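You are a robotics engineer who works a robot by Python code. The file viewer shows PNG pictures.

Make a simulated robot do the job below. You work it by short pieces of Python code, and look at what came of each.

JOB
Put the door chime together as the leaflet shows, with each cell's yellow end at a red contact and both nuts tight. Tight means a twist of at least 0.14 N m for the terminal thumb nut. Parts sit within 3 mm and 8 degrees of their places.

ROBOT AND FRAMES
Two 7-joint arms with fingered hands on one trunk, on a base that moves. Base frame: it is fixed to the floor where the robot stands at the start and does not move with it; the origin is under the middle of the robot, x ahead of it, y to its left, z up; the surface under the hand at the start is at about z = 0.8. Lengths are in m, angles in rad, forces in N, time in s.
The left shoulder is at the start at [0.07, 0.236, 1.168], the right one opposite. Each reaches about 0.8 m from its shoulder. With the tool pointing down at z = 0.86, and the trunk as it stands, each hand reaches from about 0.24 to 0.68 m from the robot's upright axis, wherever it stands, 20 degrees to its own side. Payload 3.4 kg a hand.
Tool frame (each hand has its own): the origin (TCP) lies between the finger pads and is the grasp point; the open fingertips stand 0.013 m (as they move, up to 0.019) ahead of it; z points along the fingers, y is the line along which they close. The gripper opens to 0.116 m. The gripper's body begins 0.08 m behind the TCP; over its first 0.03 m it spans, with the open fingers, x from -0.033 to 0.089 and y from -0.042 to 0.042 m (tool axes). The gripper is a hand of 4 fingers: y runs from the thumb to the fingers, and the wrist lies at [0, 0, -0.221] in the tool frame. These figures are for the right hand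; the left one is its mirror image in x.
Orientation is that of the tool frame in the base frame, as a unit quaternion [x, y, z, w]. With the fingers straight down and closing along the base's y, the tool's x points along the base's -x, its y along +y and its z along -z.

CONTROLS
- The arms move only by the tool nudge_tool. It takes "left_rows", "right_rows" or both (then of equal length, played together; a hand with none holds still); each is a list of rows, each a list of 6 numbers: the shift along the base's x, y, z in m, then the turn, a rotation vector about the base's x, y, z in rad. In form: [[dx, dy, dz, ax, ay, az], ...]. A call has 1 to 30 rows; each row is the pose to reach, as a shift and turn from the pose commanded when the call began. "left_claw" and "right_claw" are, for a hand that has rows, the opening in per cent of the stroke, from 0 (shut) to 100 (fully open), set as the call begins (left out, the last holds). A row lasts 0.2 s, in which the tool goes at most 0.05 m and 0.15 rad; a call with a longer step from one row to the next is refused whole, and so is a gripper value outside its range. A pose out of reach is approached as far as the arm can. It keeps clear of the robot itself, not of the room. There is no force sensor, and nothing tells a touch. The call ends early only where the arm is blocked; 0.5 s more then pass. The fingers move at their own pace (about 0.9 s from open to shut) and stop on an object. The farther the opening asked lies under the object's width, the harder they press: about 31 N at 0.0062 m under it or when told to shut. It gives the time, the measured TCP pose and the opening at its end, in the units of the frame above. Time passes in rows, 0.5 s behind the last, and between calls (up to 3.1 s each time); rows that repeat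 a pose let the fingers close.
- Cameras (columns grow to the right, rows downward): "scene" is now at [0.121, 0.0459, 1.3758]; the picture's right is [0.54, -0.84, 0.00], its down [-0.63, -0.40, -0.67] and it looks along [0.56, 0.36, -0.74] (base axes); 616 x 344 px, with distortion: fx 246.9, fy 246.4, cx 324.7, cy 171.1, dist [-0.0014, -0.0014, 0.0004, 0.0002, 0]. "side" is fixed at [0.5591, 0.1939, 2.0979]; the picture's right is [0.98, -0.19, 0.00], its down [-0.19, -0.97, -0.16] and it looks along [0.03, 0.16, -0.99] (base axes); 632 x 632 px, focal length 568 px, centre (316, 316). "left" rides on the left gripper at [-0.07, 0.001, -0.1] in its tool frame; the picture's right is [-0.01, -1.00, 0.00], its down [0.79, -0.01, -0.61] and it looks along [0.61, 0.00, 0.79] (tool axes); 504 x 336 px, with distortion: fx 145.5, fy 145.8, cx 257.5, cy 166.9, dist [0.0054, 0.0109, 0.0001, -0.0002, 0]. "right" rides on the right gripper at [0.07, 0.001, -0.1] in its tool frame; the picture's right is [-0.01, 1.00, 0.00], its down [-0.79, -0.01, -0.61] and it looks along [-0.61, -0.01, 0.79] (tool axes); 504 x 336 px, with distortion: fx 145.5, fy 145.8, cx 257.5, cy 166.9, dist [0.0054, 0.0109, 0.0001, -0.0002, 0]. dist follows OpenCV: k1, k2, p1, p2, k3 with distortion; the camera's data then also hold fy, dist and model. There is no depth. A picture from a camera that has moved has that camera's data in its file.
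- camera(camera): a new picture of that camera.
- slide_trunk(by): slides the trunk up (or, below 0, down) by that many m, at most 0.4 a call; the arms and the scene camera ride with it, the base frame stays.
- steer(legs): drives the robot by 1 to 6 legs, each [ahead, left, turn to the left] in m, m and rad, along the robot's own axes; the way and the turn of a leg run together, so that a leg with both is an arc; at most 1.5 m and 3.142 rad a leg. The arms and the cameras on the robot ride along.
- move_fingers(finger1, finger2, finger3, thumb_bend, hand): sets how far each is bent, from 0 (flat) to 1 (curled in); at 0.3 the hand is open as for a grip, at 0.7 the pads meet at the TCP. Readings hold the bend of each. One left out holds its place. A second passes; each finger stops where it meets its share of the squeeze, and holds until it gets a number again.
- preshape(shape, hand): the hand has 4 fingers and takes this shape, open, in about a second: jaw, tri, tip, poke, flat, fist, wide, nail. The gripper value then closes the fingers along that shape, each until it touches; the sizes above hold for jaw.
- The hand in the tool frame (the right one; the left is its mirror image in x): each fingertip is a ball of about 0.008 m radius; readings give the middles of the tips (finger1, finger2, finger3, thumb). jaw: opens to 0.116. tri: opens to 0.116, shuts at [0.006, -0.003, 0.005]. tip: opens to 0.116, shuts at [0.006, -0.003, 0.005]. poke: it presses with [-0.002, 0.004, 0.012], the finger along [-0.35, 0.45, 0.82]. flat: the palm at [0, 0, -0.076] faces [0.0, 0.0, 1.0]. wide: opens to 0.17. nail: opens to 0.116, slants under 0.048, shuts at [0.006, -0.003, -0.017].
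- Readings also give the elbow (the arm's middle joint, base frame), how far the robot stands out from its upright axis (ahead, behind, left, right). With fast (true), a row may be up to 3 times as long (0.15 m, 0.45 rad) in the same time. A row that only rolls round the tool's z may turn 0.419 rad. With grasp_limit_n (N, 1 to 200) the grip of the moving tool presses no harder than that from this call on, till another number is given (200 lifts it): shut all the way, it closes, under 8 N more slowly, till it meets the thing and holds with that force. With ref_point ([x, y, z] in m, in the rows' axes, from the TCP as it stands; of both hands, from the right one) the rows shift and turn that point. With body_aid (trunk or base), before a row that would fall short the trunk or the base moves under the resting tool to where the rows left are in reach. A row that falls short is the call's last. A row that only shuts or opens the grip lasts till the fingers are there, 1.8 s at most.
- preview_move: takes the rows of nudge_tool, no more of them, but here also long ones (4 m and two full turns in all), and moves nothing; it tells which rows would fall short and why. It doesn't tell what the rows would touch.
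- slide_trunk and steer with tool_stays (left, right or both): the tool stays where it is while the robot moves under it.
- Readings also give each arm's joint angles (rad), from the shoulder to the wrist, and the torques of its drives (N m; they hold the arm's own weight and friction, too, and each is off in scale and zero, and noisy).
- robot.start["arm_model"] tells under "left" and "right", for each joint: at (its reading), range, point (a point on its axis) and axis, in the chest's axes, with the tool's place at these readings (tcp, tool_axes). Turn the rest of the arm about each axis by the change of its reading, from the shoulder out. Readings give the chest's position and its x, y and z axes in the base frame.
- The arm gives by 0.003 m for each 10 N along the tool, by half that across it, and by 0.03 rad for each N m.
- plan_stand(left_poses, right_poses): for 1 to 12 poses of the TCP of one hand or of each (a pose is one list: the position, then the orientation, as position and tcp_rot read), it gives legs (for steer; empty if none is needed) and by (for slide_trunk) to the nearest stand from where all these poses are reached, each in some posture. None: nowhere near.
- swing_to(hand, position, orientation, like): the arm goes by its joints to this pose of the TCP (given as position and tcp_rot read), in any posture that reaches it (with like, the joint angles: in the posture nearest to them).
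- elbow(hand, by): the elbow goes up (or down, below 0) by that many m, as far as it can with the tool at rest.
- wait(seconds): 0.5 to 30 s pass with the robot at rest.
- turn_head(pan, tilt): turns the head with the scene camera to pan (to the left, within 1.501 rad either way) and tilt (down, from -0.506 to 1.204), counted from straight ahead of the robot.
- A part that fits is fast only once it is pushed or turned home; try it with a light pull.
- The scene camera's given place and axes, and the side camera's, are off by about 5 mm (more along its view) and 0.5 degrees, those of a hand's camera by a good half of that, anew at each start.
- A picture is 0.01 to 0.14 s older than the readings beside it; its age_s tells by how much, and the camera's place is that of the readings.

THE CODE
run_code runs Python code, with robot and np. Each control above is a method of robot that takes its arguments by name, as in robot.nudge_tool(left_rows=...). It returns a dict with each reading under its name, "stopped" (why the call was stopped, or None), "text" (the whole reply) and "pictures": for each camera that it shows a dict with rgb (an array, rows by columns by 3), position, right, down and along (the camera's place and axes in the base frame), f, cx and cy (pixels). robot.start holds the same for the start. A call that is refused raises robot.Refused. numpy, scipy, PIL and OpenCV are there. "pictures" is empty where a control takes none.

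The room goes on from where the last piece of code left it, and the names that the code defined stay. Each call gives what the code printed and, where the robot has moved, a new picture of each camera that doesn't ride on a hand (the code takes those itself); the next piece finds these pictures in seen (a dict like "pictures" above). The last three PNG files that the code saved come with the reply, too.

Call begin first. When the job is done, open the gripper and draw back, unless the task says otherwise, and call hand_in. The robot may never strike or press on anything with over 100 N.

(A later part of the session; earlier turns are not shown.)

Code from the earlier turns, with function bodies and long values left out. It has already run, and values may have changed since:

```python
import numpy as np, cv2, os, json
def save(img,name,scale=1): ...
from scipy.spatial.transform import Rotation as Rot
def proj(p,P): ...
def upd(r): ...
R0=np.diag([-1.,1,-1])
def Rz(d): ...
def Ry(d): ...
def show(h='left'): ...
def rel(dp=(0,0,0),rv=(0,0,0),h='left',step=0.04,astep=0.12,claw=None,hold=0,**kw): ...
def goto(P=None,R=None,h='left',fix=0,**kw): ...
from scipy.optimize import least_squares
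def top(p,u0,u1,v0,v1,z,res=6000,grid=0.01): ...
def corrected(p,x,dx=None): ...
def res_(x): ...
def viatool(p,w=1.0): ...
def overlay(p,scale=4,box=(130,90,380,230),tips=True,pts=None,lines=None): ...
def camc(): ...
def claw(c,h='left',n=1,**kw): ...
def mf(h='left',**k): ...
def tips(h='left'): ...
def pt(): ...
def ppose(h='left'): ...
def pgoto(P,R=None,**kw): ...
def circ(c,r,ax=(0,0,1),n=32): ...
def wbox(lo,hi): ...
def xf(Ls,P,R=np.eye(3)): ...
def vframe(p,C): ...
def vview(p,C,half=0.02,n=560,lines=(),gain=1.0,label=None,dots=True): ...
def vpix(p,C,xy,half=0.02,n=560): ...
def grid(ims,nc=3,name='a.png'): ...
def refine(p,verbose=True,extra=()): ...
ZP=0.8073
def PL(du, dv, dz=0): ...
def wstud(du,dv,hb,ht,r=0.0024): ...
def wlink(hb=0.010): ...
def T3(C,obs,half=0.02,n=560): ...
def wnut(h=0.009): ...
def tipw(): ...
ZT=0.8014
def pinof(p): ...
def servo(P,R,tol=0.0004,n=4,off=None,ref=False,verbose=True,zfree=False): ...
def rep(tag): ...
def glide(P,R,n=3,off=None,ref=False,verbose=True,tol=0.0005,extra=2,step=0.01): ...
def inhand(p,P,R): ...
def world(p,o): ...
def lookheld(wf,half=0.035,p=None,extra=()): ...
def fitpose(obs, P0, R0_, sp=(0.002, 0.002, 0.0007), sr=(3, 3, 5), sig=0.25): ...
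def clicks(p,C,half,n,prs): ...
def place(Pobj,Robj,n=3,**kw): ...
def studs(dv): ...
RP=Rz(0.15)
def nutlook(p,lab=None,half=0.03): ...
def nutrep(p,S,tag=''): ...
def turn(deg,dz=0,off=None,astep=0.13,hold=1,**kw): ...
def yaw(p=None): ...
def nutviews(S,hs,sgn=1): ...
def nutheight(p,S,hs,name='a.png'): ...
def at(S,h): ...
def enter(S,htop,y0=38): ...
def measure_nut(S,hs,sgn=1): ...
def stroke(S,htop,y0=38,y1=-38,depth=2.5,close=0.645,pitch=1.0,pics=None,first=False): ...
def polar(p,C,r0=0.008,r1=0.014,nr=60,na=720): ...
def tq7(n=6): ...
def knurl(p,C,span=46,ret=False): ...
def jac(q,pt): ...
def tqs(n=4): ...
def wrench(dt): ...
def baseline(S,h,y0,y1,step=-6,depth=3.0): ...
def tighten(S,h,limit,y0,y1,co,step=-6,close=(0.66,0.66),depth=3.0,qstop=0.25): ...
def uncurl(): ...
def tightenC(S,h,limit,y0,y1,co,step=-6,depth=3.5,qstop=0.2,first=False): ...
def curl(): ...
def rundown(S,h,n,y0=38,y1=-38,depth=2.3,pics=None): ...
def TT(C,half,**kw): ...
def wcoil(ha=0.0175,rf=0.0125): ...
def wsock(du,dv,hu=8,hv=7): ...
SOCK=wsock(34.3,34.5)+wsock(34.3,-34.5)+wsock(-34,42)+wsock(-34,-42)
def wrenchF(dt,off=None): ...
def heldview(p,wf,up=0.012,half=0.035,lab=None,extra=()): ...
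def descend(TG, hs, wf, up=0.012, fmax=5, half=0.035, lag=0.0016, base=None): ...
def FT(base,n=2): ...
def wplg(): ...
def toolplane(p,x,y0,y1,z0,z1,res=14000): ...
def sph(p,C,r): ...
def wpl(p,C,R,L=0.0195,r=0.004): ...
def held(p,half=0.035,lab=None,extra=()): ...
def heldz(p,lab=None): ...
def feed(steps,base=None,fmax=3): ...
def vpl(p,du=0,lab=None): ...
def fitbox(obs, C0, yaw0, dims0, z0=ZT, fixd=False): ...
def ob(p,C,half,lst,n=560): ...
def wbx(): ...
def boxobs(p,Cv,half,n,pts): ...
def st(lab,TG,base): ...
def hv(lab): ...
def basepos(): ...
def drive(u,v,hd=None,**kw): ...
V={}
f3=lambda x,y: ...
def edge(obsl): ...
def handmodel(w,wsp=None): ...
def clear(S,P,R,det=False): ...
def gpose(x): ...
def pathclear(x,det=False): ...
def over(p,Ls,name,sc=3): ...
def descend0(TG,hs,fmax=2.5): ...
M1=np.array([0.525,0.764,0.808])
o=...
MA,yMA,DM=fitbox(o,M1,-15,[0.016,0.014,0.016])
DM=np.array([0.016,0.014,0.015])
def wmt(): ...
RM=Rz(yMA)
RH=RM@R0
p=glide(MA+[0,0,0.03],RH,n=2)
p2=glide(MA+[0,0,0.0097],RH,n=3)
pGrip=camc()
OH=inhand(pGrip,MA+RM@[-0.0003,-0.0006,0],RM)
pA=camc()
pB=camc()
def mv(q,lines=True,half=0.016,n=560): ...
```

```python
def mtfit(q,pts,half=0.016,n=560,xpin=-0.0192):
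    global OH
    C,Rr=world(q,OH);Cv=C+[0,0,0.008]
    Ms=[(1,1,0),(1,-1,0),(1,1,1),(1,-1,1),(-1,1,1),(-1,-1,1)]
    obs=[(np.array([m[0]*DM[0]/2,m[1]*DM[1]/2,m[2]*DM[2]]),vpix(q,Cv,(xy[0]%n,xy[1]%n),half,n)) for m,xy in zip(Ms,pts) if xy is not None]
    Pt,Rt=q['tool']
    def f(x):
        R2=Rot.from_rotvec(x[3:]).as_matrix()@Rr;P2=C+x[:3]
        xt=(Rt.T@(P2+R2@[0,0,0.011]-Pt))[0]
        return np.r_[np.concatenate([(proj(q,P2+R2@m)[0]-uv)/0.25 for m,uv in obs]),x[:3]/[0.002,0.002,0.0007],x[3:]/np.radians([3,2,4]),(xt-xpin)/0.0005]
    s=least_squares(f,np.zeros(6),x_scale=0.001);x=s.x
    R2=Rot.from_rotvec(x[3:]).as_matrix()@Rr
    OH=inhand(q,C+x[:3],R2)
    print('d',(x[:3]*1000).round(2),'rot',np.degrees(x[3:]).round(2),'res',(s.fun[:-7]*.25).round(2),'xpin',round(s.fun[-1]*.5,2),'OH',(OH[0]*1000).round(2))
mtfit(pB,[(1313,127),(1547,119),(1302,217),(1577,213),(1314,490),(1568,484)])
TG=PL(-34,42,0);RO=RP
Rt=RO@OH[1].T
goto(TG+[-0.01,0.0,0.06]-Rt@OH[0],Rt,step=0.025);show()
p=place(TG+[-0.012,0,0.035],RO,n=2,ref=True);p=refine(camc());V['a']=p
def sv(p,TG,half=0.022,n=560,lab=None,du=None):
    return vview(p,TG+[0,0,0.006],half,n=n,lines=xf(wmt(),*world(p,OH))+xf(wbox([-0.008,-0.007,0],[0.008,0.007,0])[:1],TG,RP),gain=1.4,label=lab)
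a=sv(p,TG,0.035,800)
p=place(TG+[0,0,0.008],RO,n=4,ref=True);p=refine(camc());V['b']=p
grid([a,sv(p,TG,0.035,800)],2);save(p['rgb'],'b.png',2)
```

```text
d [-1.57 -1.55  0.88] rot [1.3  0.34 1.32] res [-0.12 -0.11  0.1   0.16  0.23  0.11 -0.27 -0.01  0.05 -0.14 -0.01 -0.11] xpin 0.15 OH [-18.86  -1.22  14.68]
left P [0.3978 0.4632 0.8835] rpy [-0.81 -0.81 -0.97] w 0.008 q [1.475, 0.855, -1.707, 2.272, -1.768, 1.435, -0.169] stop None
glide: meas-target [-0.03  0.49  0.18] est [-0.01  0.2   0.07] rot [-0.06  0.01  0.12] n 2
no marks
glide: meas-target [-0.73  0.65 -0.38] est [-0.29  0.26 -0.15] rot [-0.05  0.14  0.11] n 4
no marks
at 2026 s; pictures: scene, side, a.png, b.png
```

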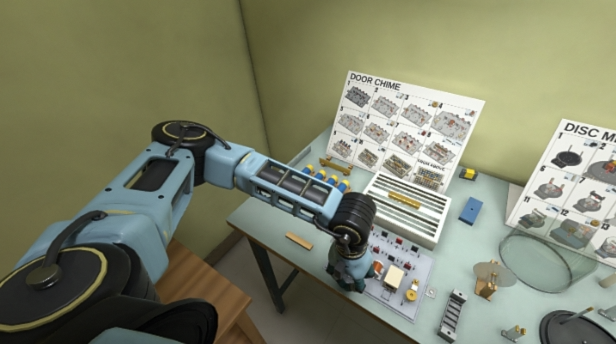

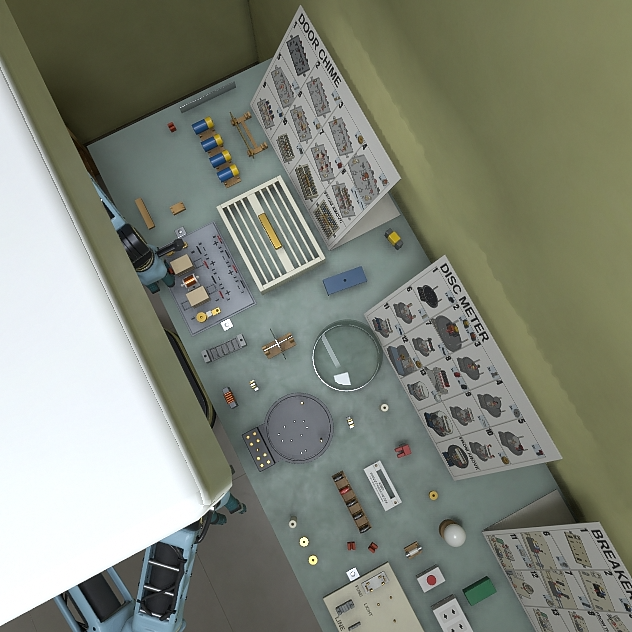

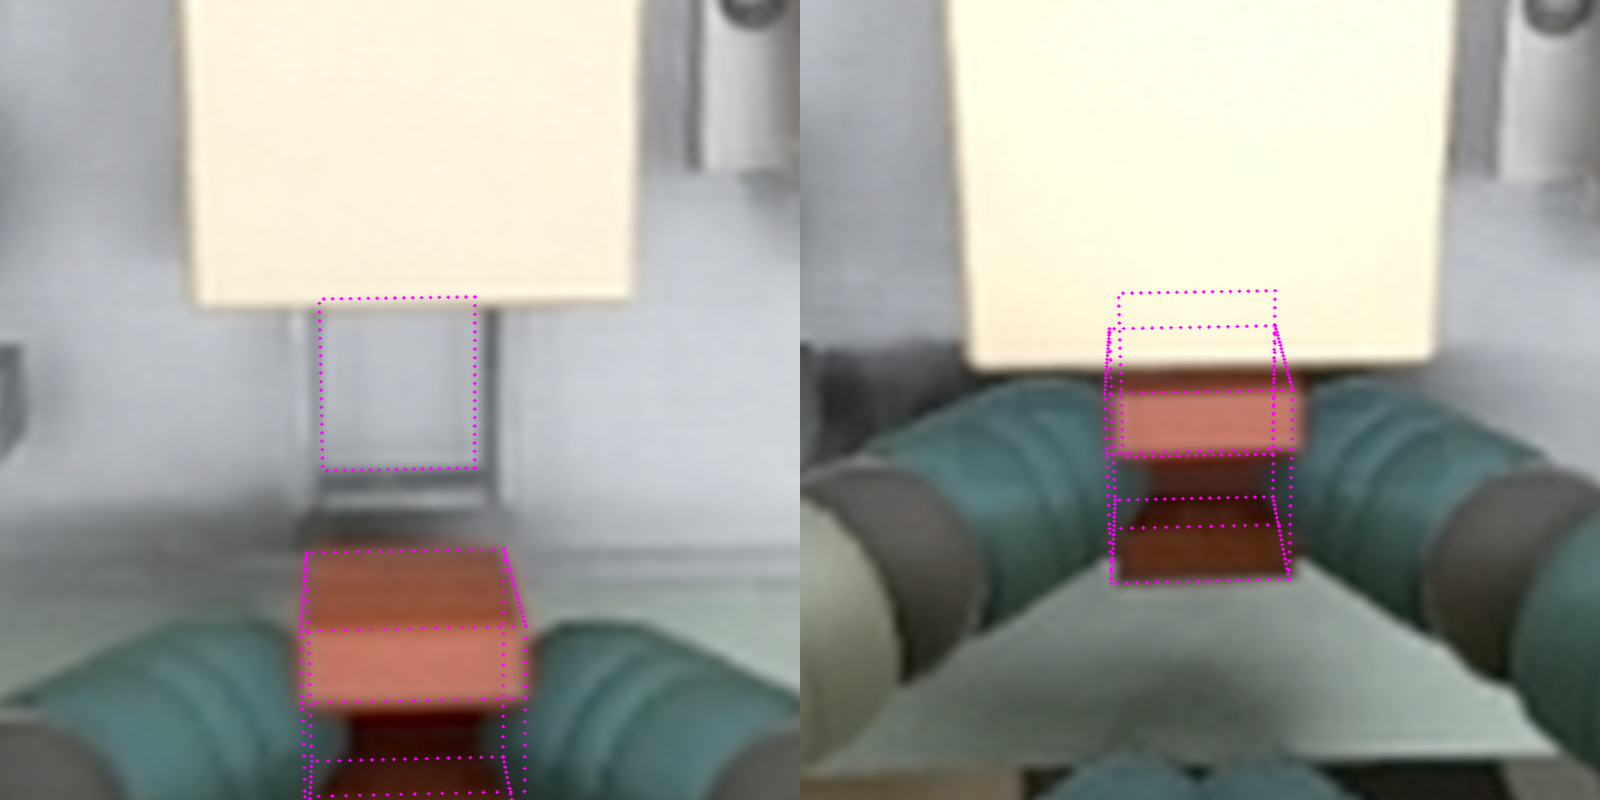

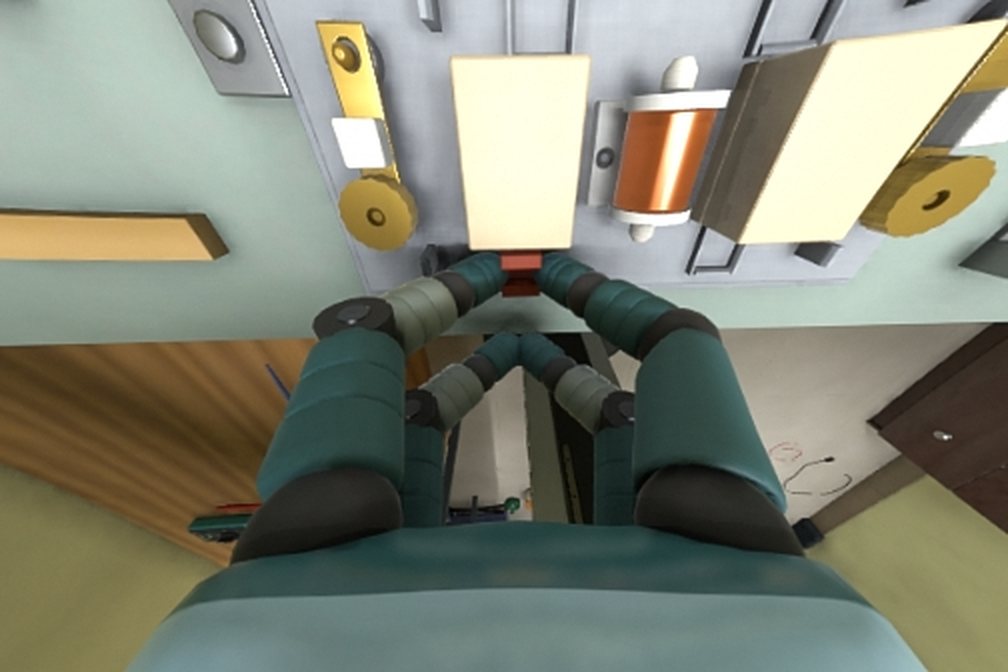

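```python
def mdesc(TG,hs,fmax=4):
    ims=[];T0_=tqs(3)
    for h0,h in zip(hs[:-1],hs[1:]):
        rel([0,0,(h-h0)/1000],hold=1,step=0.002);F=FT(T0_);p=refine(camc(),False);C,Rr=world(p,OH)
        print('h %.1f'%h,'obj-target',((C-TG)*1000).round(2),'F',F.round(1))
        ims.append(sv(p,TG,lab=h))
        if -F[2]>fmax: print('resist');break
    return ims,T0_
p=place(TG+[0,-0.0001,0.005],RO,n=2,extra=4,tol=0.0004)
ims,B0=mdesc(TG,[5,3.7,2.5,1.3,0.2,-0.8])
grid(ims)
```

```text
glide: meas-target [ 0.23 -0.03  0.03] est [ 0.09 -0.01  0.01] rot [-0.05  0.01  0.1 ] n 3
h 3.7 obj-target [-0.05 -0.93  2.85] F [-0.2 -0.2  0.1]
h 2.5 obj-target [-0.66  0.19  2.24] F [-0.5 -0.4 -0.7]
h 1.3 obj-target [-0.29  0.07  1.43] F [-0.6 -1.4 -2.1]
h 0.2 obj-target [-0.91 -0.2  -0.09] F [-0.5 -1.2 -0.5]
h -0.8 obj-target [-0.43  0.25 -0.5 ] F [ 0.3 -0.7 -3.2]
at 2034 s; pictures: scene, side, a.png
```

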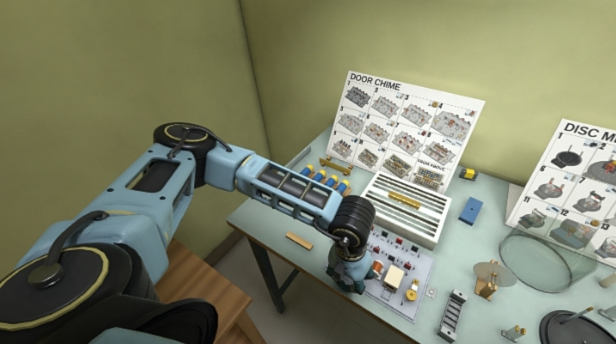

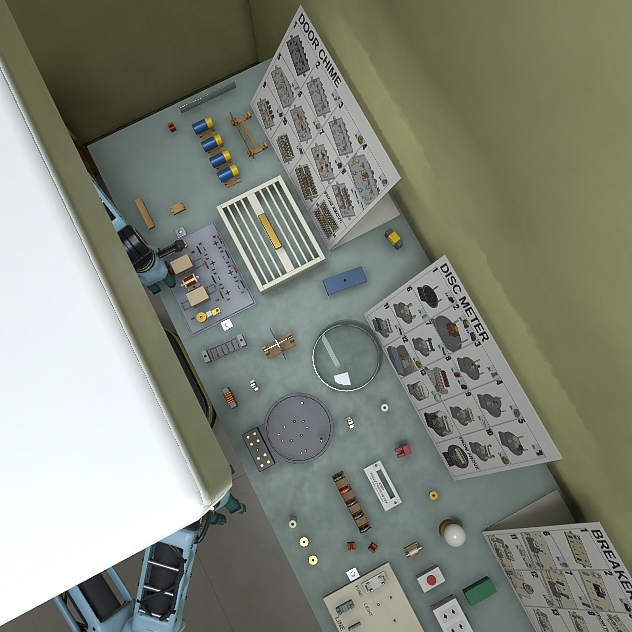

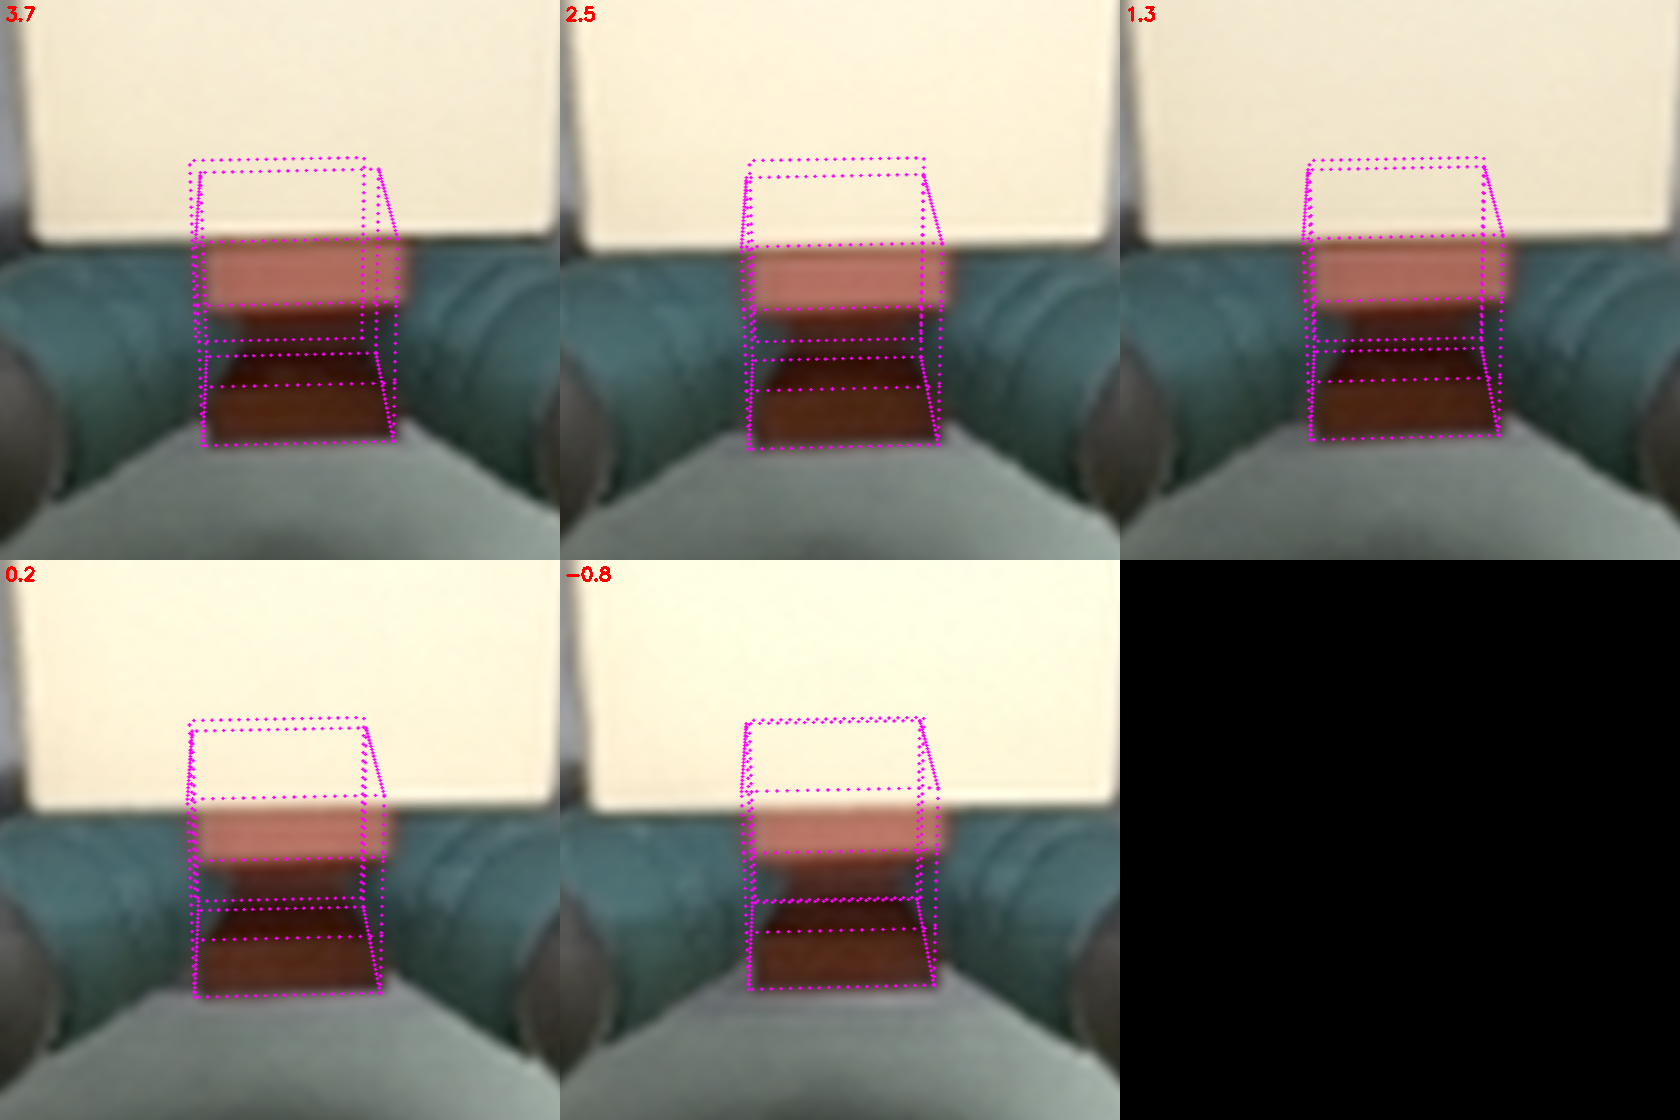

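```python
def home(TG,B0,view,fpush=10,grip=20,back=1.0,pull=True):
    claw(0,n=2,grasp_limit_n=grip)
    ims=[];tot=0
    for k in range(7):
        rel([0,0,-0.0012],step=0.001,hold=1);tot+=1.2;p,F=st('push%d'%k,TG,B0)
        if -F[2]>fpush:break
    ims.append(view(p,TG,lab='push'))
    rel([0,0,(tot+back)/1000],step=0.002,hold=1);p,F=st('up',TG,B0);u=0
    if pull:
        for k in range(3):
            if F[2]>1.8:break
            rel([0,0,0.0008],step=0.002,hold=1);u+=0.0008;p,F=st('pull%d'%k,TG,B0)
    ims.append(view(p,TG,lab='pull'))
    return ims,u,F
ims,u,F=home(TG,B0,sv)
grid(ims,2)
```

```text
push0 obj-target [ 0.4  0.1 -0.9] F [-1.3 -0.9 -3.1] [[-18.8, 9.1, 3.7], [-18.6, -13.0, 4.4]]
push1 obj-target [ 0.39  0.11 -1.17] F [-1.2 -1.5 -5.9] [[-18.8, 9.1, 3.7], [-18.6, -13.0, 4.4]]
push2 obj-target [-0.24  0.35 -0.75] F [-1.  -1.9 -8.7] [[-18.8, 9.1, 3.7], [-18.6, -13.0, 4.4]]
push3 obj-target [-0.74  0.45 -0.87] F [ -0.  -3. -12.] [[-19.0, 9.3, 3.2], [-18.6, -13.0, 4.4]]
up obj-target [-0.18  0.42 -0.27] F [-0.7 -2.2  0.9] [[-18.7, 9.5, 4.1], [-18.6, -13.0, 4.4]]
pull0 obj-target [-0.17  0.31 -0.17] F [-0.3 -2.7  1.4] [[-18.7, 9.5, 4.1], [-18.6, -13.0, 4.4]]
pull1 obj-target [-0.64  0.73  0.66] F [-1.1 -1.2  4.3] [[-18.7, 9.5, 4.1], [-18.6, -13.0, 4.4]]
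at 2043 s; pictures: scene, side, a.png
```

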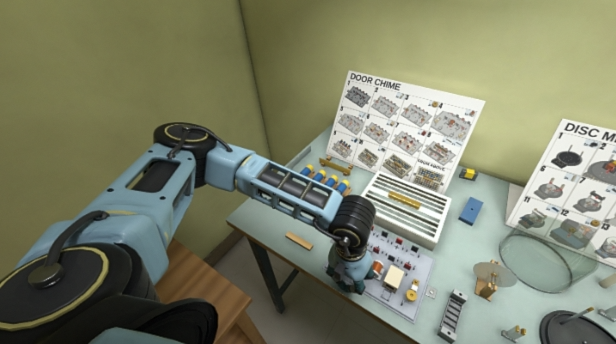

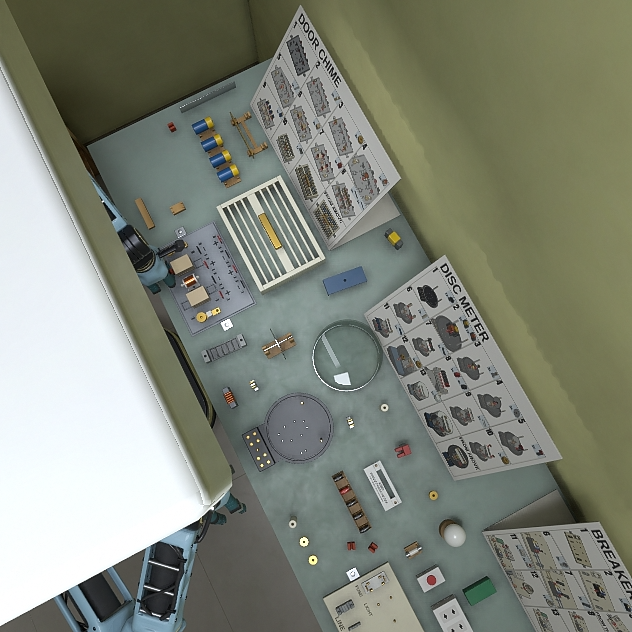

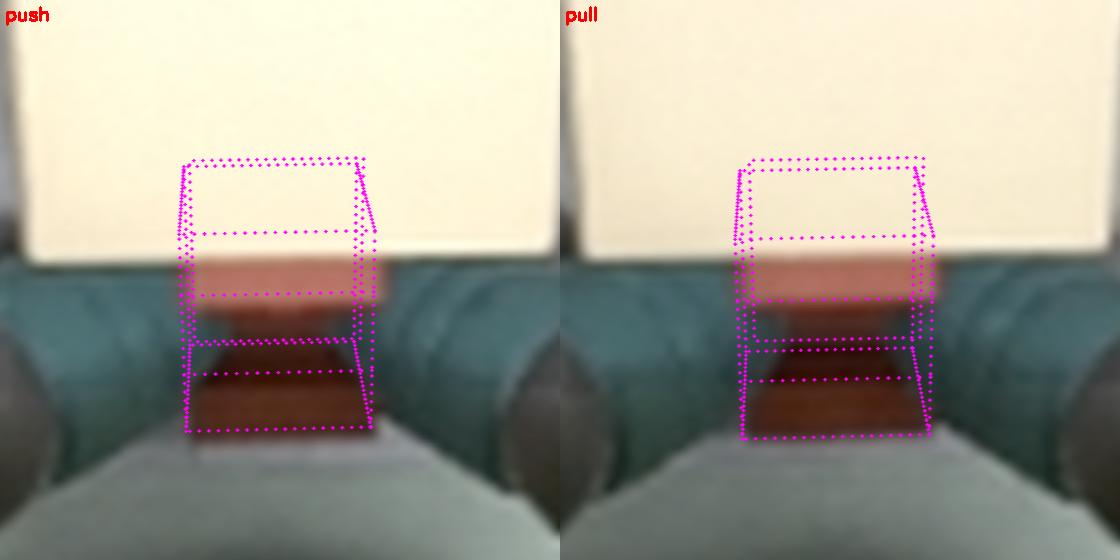

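```python
rel([0,0,-u-0.0004],step=0.002,hold=1)
claw(21,n=4);pt()
rel([-0.002,0,0.012],step=0.004);rel([-0.02,0,0.04],step=0.015)
p=glide([0.385,0.462,0.865],Ry(-15)@R0,n=2)
a=vview(p,TG+[0,0,0.008],0.025,lines=xf(wmt(),TG,RP),gain=1.3)
pgoto([0.45,0.55,0.92],R0,claw=24,grasp_limit_n=10)
M2=np.array([0.582,0.795,0.808])
pgoto([0.58,0.79,0.89],Rz(0)@R0);V['a']=camc()
pgoto([0.58,0.79,0.86],Rz(95)@R0);V['b']=glide([0.582,0.795,0.845],Rz(95)@R0,n=1)
grid([a]+[vview(V[k],M2,0.018,gain=1.3,label=k) for k in 'ab']);save(V['b']['rgb'],'b.png',2)
```

```text
0.0247 [0.61, 0.62, 0.62, 0.62] [[-19.2, 20.8, 4.3], [18.7, 20.9, 4.2], [19.3, -20.1, 3.3], [-17.7, -19.8, 4.9]]
glide: meas-target [ 1.71 -0.58 -1.05] est [ 0.69 -0.23 -0.42] rot [-0.01  0.26 -0.1 ] n 4
glide: meas-target [-0.63 -1.01  0.39] est [-0.25 -0.41  0.16] rot [-0.13 -0.17  0.24] n 3
at 2059 s; pictures: scene, side, a.png, b.png
```

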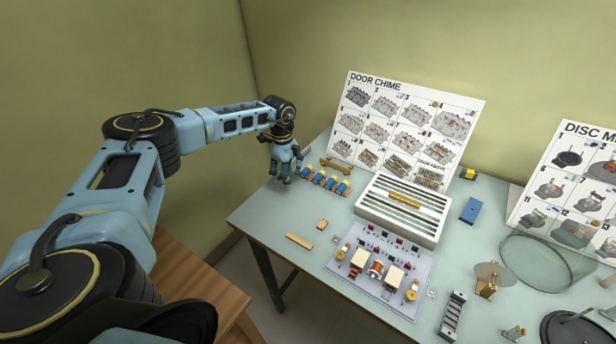

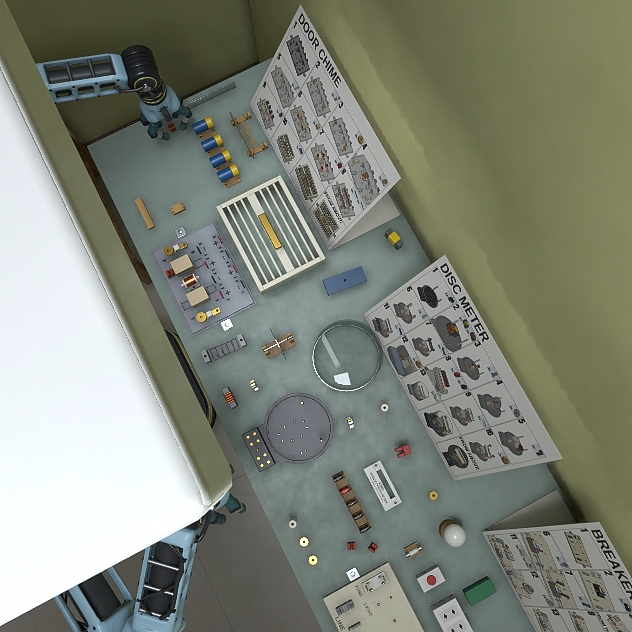

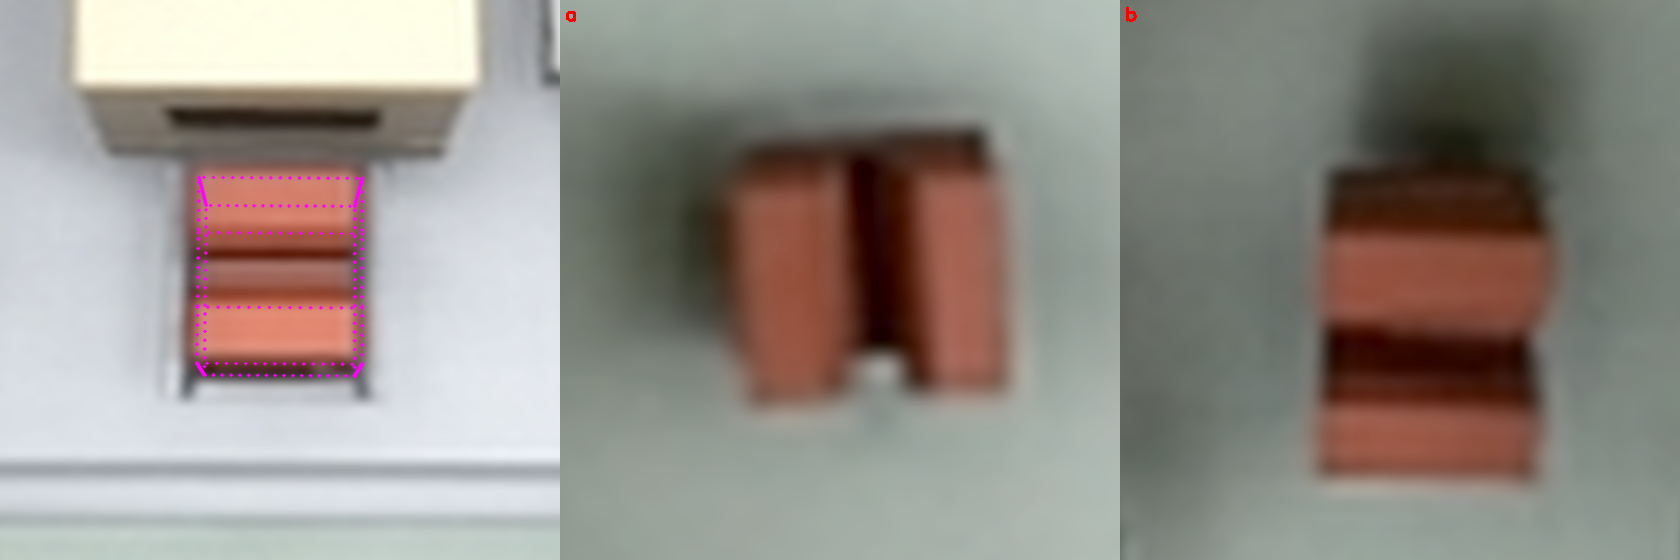

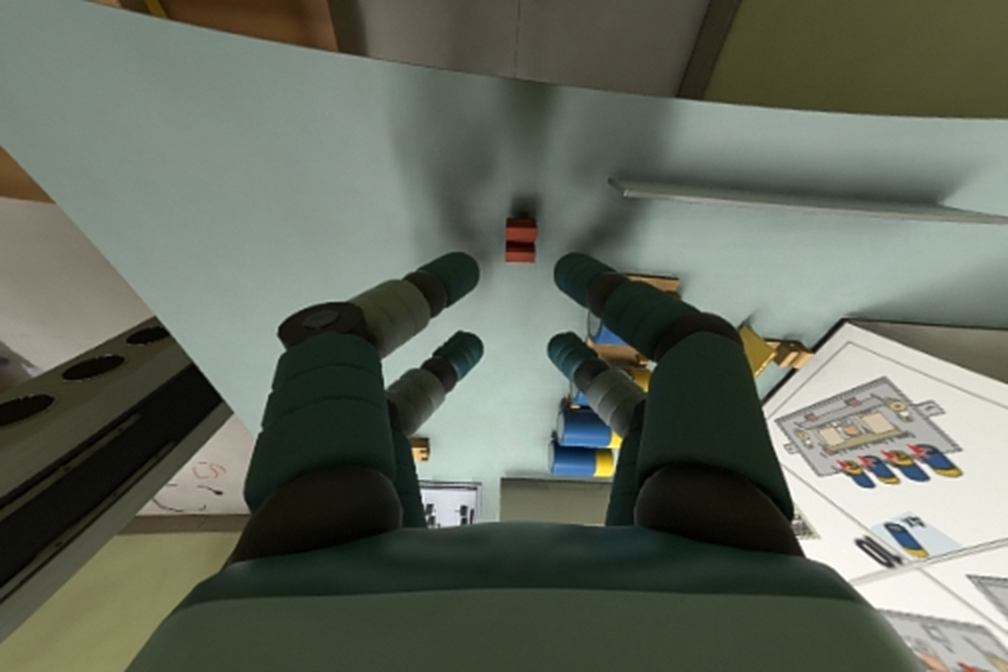

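```python
o=ob(V['a'],M2,0.018,[((1,-1,0),(747,145)),((-1,-1,0),(984,127)),((1,-1,1),(728,184)),((-1,-1,1),(1000,168)),((1,1,1),(750,406)),((-1,1,1),(1010,394))])+\
 ob(V['b'],M2,0.018,[((1,1,0),(1330,170)),((1,-1,0),(1535,168)),((1,1,1),(1319,232)),((1,-1,1),(1555,238)),((-1,1,1),(1314,477)),((-1,-1,1),(1538,481))])
MB,yMB,_=fitbox(o,M2,94,DM,fixd=True)
p=glide([0.64,0.79,0.90],Rz(95)@R0,n=1,step=0.03,extra=0);V['c']=p
save(np.hstack([top(V['b'],0.56,0.68,0.72,0.86,ZT,res=5000),top(p,0.56,0.68,0.72,0.86,ZT,res=5000)]),'a.png');save(p['rgb'],'b.png',3)
```

```text
centre [583.81 792.87] yaw 94.07 dims [16. 14. 15.] res [-0.1 -0.7  0.3 -0.5  0.3 -0.3 -0.2 -0.3  0.  -0.3 -0.1 -0.5 -0.6 -0.5 -0.2  0.1 -0.3 -0.1 -0.5 -0.  -0.3 -0.  -0.3  0.1]
glide: meas-target [ 1.64  0.22 -0.4 ] est [ 0.82  0.11 -0.2 ] rot [-0.1  -0.17 -0.39] n 1
at 2061 s; pictures: scene, side, a.png, b.png
```

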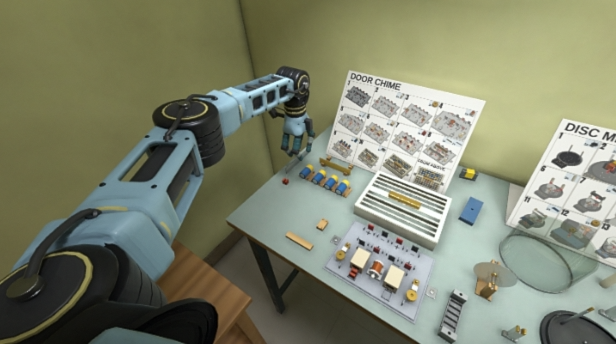

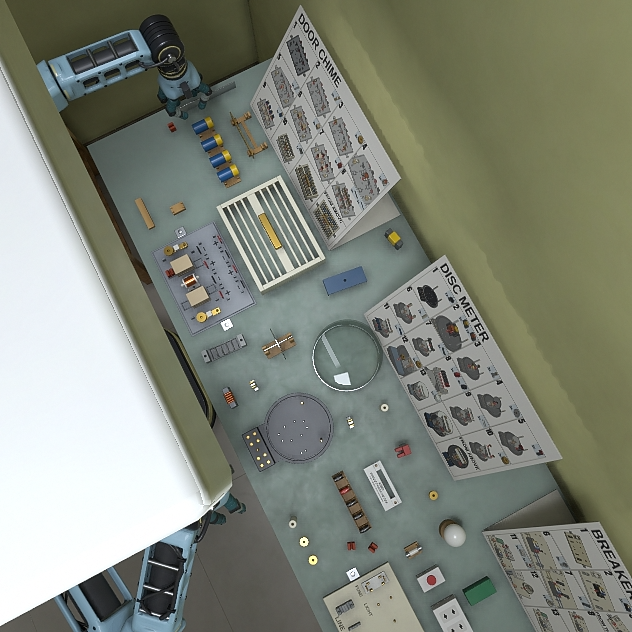

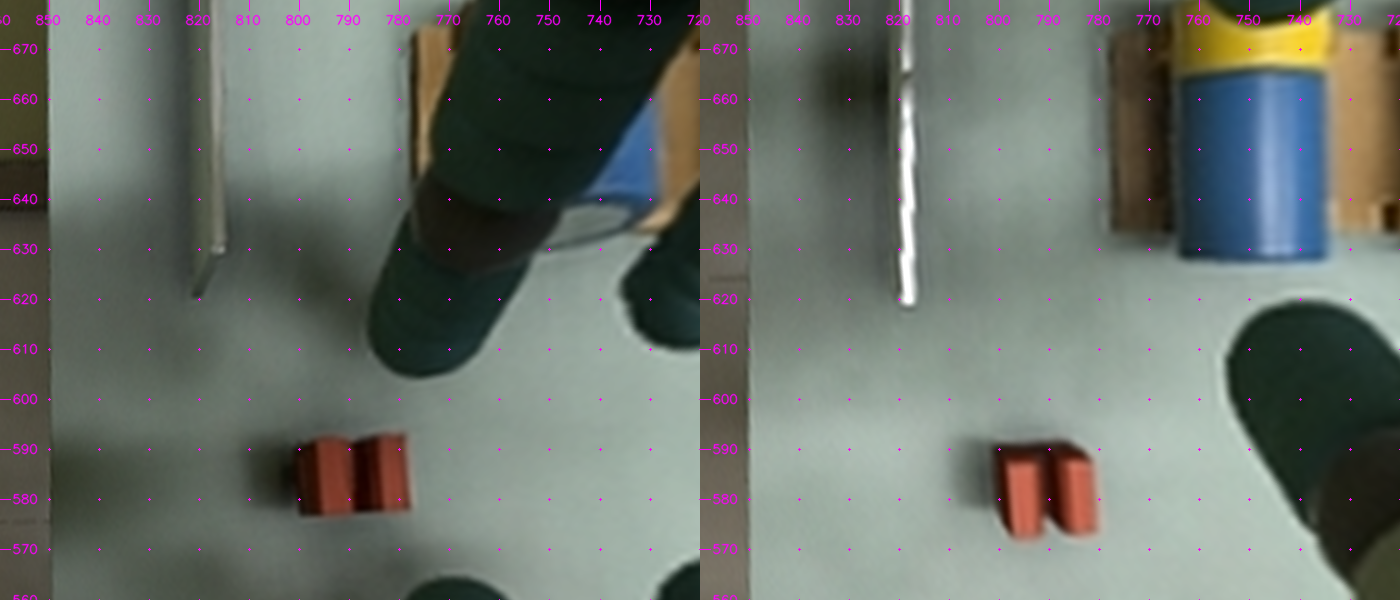

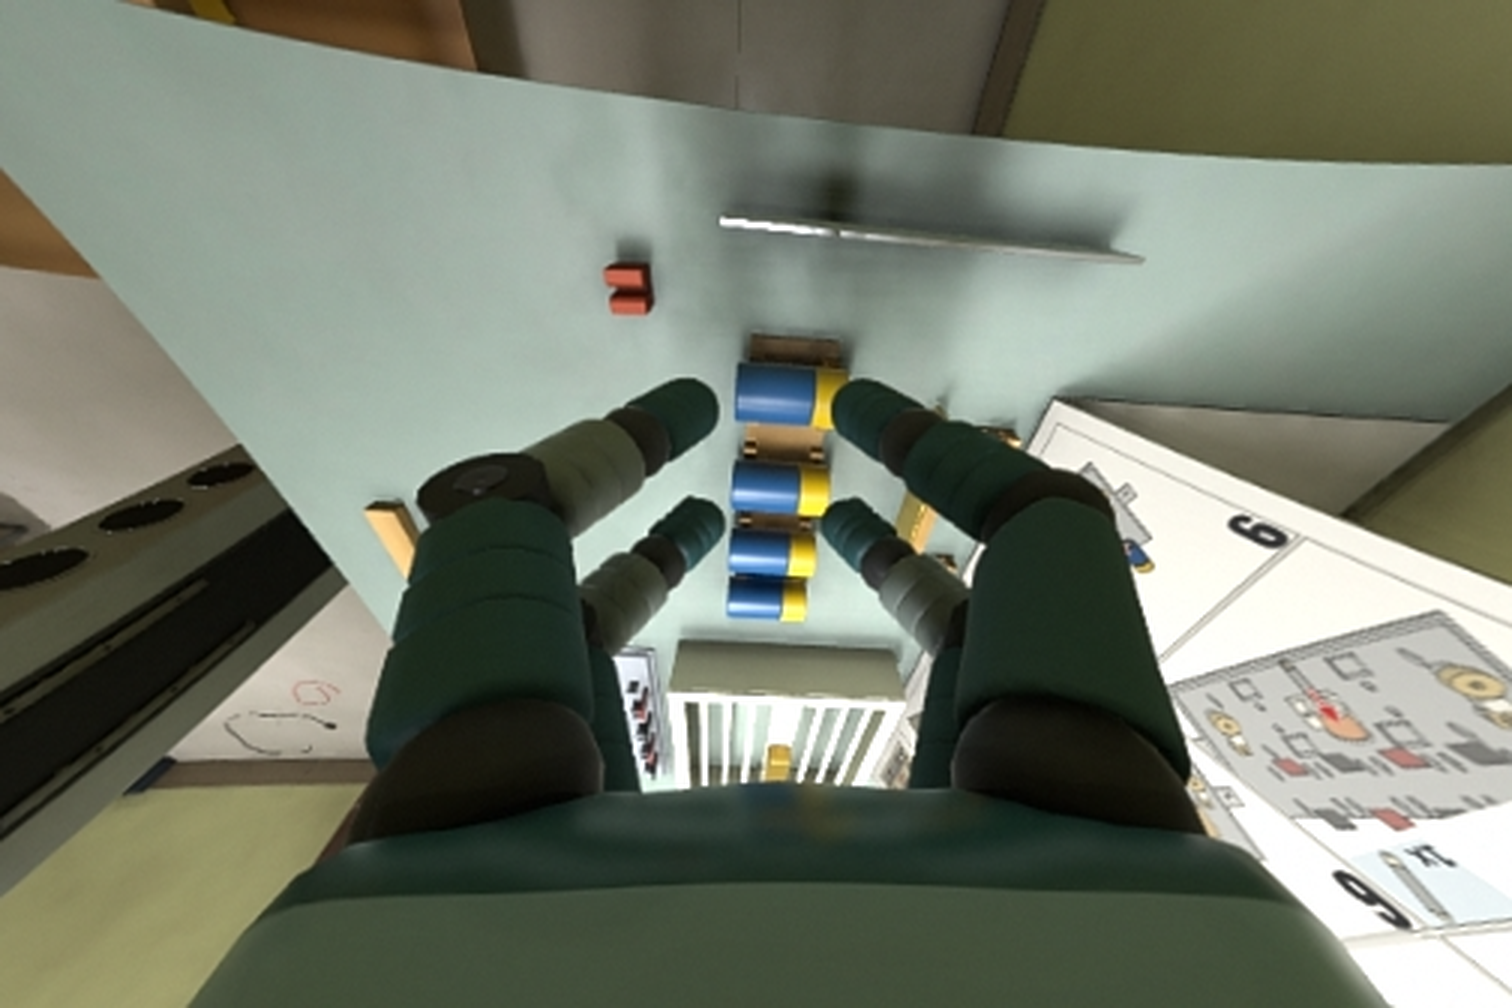

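```python
RH=Rz(yMB-90)@Ry(5)@R0
pgoto([0.575,0.79,0.89],Rz(yMB-90)@R0,claw=26)
p=glide(MB+[0,0,0.03],RH,n=2,step=0.02)
p=glide(MB+[0,0,0.0095],RH,n=3)
RM=Rz(yMB)
a=vview(p,MB+[0,0,0.008],0.025,lines=xf(wmt(),MB,RM),gain=1.3)
claw(0,n=6,grasp_limit_n=8);upd(robot.wait(seconds=0.5));pt()
pGrip=camc();OH=inhand(pGrip,MB,RM)
rel([0,0,0.008],step=0.003,hold=1);pA=camc();pt()
grid([a,mv(pGrip,half=0.025),mv(pA,half=0.025)])
```

```text
glide: meas-target [0.12 0.2  0.03] est [0.05 0.08 0.01] rot [-0.02  0.23 -0.04] n 2
glide: meas-target [-0.52  0.    0.02] est [-0.21  0.    0.01] rot [-0.03  0.22  0.09] n 3
0.0069 [0.65, 0.72, 0.71, 0.66] [[-19.0, 15.3, 5.0], [19.1, 3.8, 4.2], [19.2, -6.4, 3.9], [-17.9, -11.7, 3.5]]
0.0069 [0.65, 0.72, 0.71, 0.66] [[-19.0, 15.3, 5.0], [19.1, 3.8, 4.2], [19.2, -6.4, 3.9], [-17.9, -11.7, 3.5]]
at 2072 s; pictures: scene, side, a.png
```

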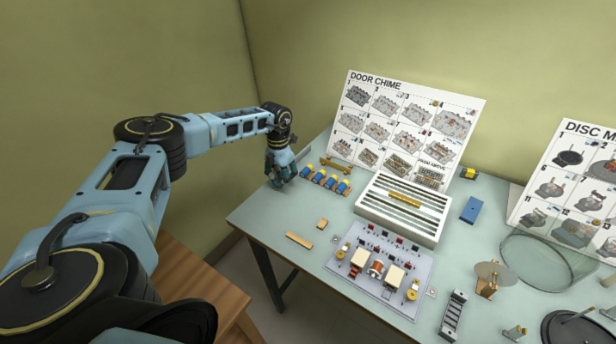

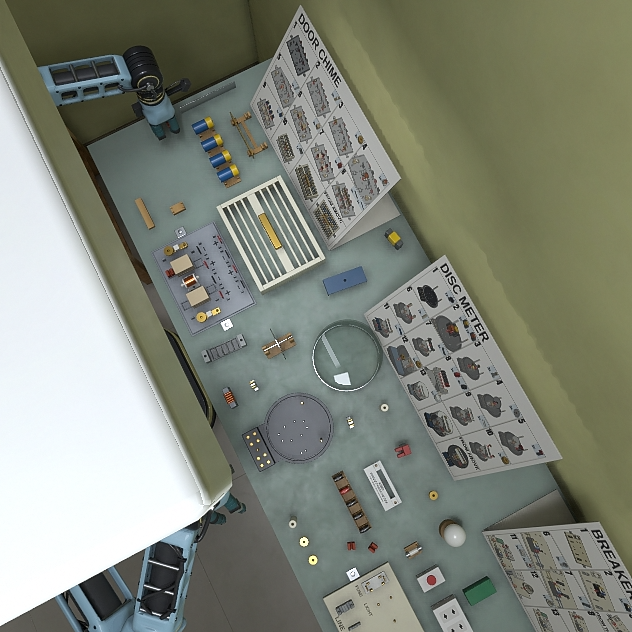

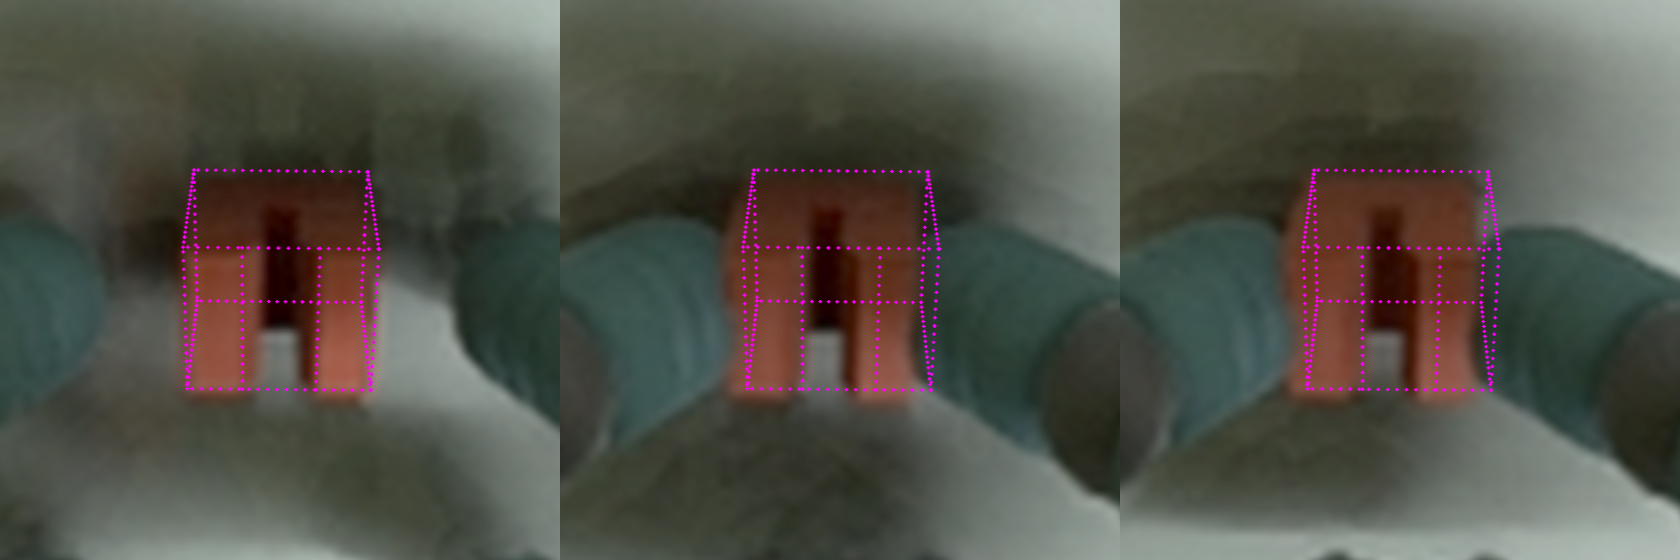

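```python
OH=inhand(pGrip,MB+[-0.0008,0.0014,0],RM)
PIN2=np.array([0.019,0,0.005])
rel([-0.01,0,0.02],step=0.006)
TG=np.array([0.50,0.71,ZT]);RO=Rz(50);Rt=RO@OH[1].T
goto(TG+[0,0,0.028]-Rt@OH[0],Rt,step=0.02)
p=place(TG+[0,0,0.005],RO,n=3)
p=descend0(TG,[5,2.5,1.2,0.2,-0.8,-1.6],fmax=1.8)
claw(26,n=4);rel([0,0,0.03],step=0.008)
RH=RO@R0
goto(TG+[0,0,0.04]-RH@PIN2,RH,claw=24)
V['a']=glide(TG+[0,0,0.03],RH,n=2,off=PIN2)
V['b']=glide(TG+[0,0,0.0097],RH,n=3,off=PIN2)
grid([vview(V[k],TG+[0,0,0.008],0.025,n=700,lines=xf(wmt(),TG,RO),gain=1.4) for k in 'ab'],2)
```

```text
glide: meas-target [ 0.59 -0.08 -0.05] est [ 0.24 -0.03 -0.02] rot [-0.22  0.01  0.03] n 3
h 2.5 [-0.46  0.06  2.86] [-0.  0.  0.]
h 1.2 [1.13 1.08 1.79] [-0.1  0.2 -0.2]
h 0.2 [ 0.4  -0.48  1.19] [ 0.1 -0.1 -0.2]
h -0.8 [-0.49 -0.19  0.62] [ 0.1 -0.3 -0.6]
h -1.6 [-0.65 -0.38  0.37] [ 0.  -0.3 -1.2]
glide: meas-target [ 0.63 -0.18  0.21] est [ 0.25 -0.07  0.08] rot [-0.2   0.09 -0.01] n 2
glide: meas-target [-0.67 -0.73 -0.63] est [-0.27 -0.29 -0.25] rot [-0.18  0.13 -0.05] n 3
at 2093 s; pictures: scene, side, a.png
```

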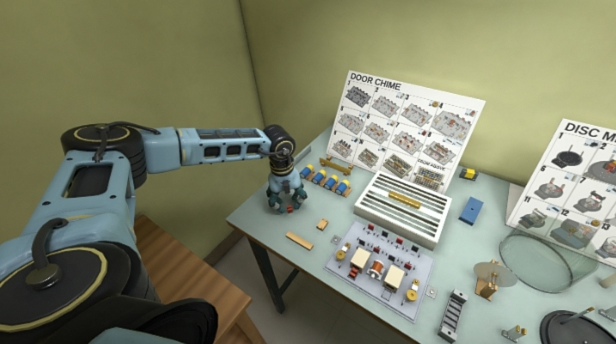

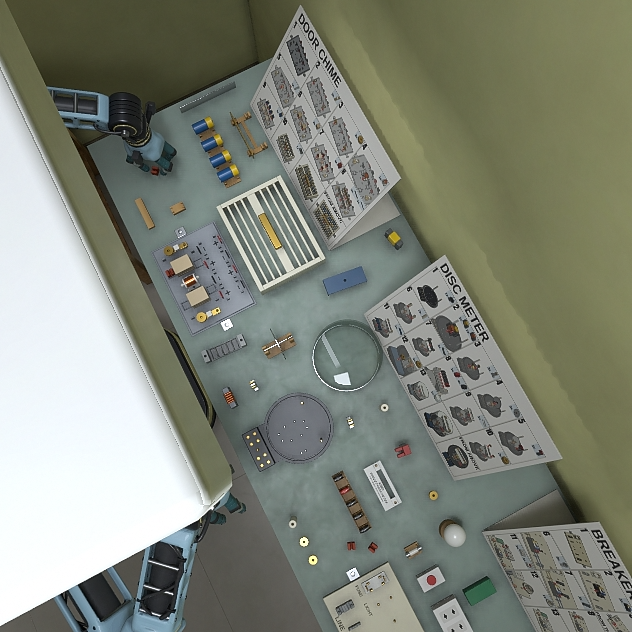

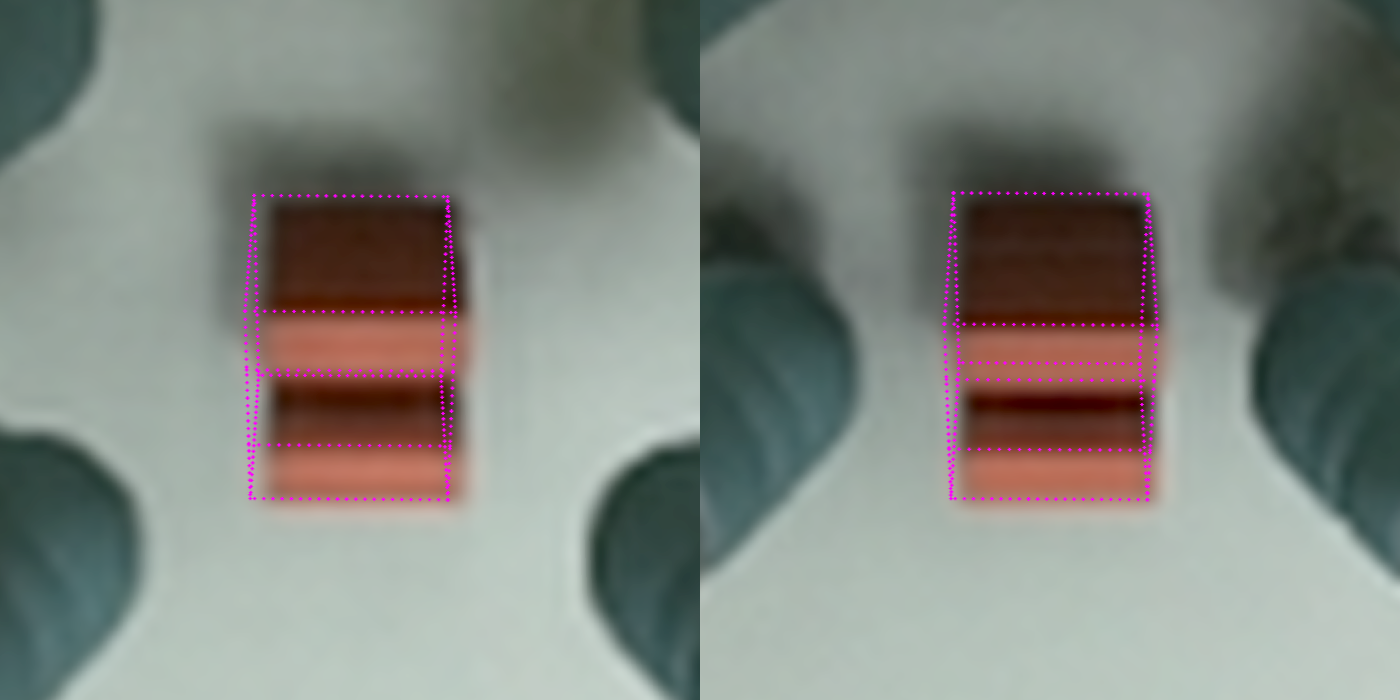

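```python
rel(RO@[0.0004,0,0.0002],hold=1)
claw(0,n=6,grasp_limit_n=10);upd(robot.wait(seconds=0.5));pt()
pGrip=camc();OH=inhand(pGrip,TG+RO@[-0.0004,-0.0005,0],RO)
rel([0,0,0.008],step=0.003,hold=1);pA=camc();pt()
rel([0,0,0.04],step=0.015,hold=1);pB=camc();pt()
grid([mv(pGrip),mv(pB),mv(pB,False)])
```

```text
0.0 [0.7, 0.68, 0.66, 0.7] [[-19.1, 6.6, 3.1], [19.1, 10.8, 5.0], [19.3, -14.6, 3.7], [-18.1, -3.7, 4.0]]
0.0 [0.7, 0.68, 0.66, 0.7] [[-19.1, 6.6, 3.1], [19.1, 10.8, 5.0], [19.3, -14.6, 3.7], [-18.1, -3.7, 4.0]]
0.0 [0.7, 0.68, 0.66, 0.7] [[-19.1, 6.6, 3.1], [18.6, 11.3, 4.5], [19.3, -14.6, 3.7], [-18.1, -3.7, 4.0]]
at 2098 s; pictures: scene, side, a.png
```

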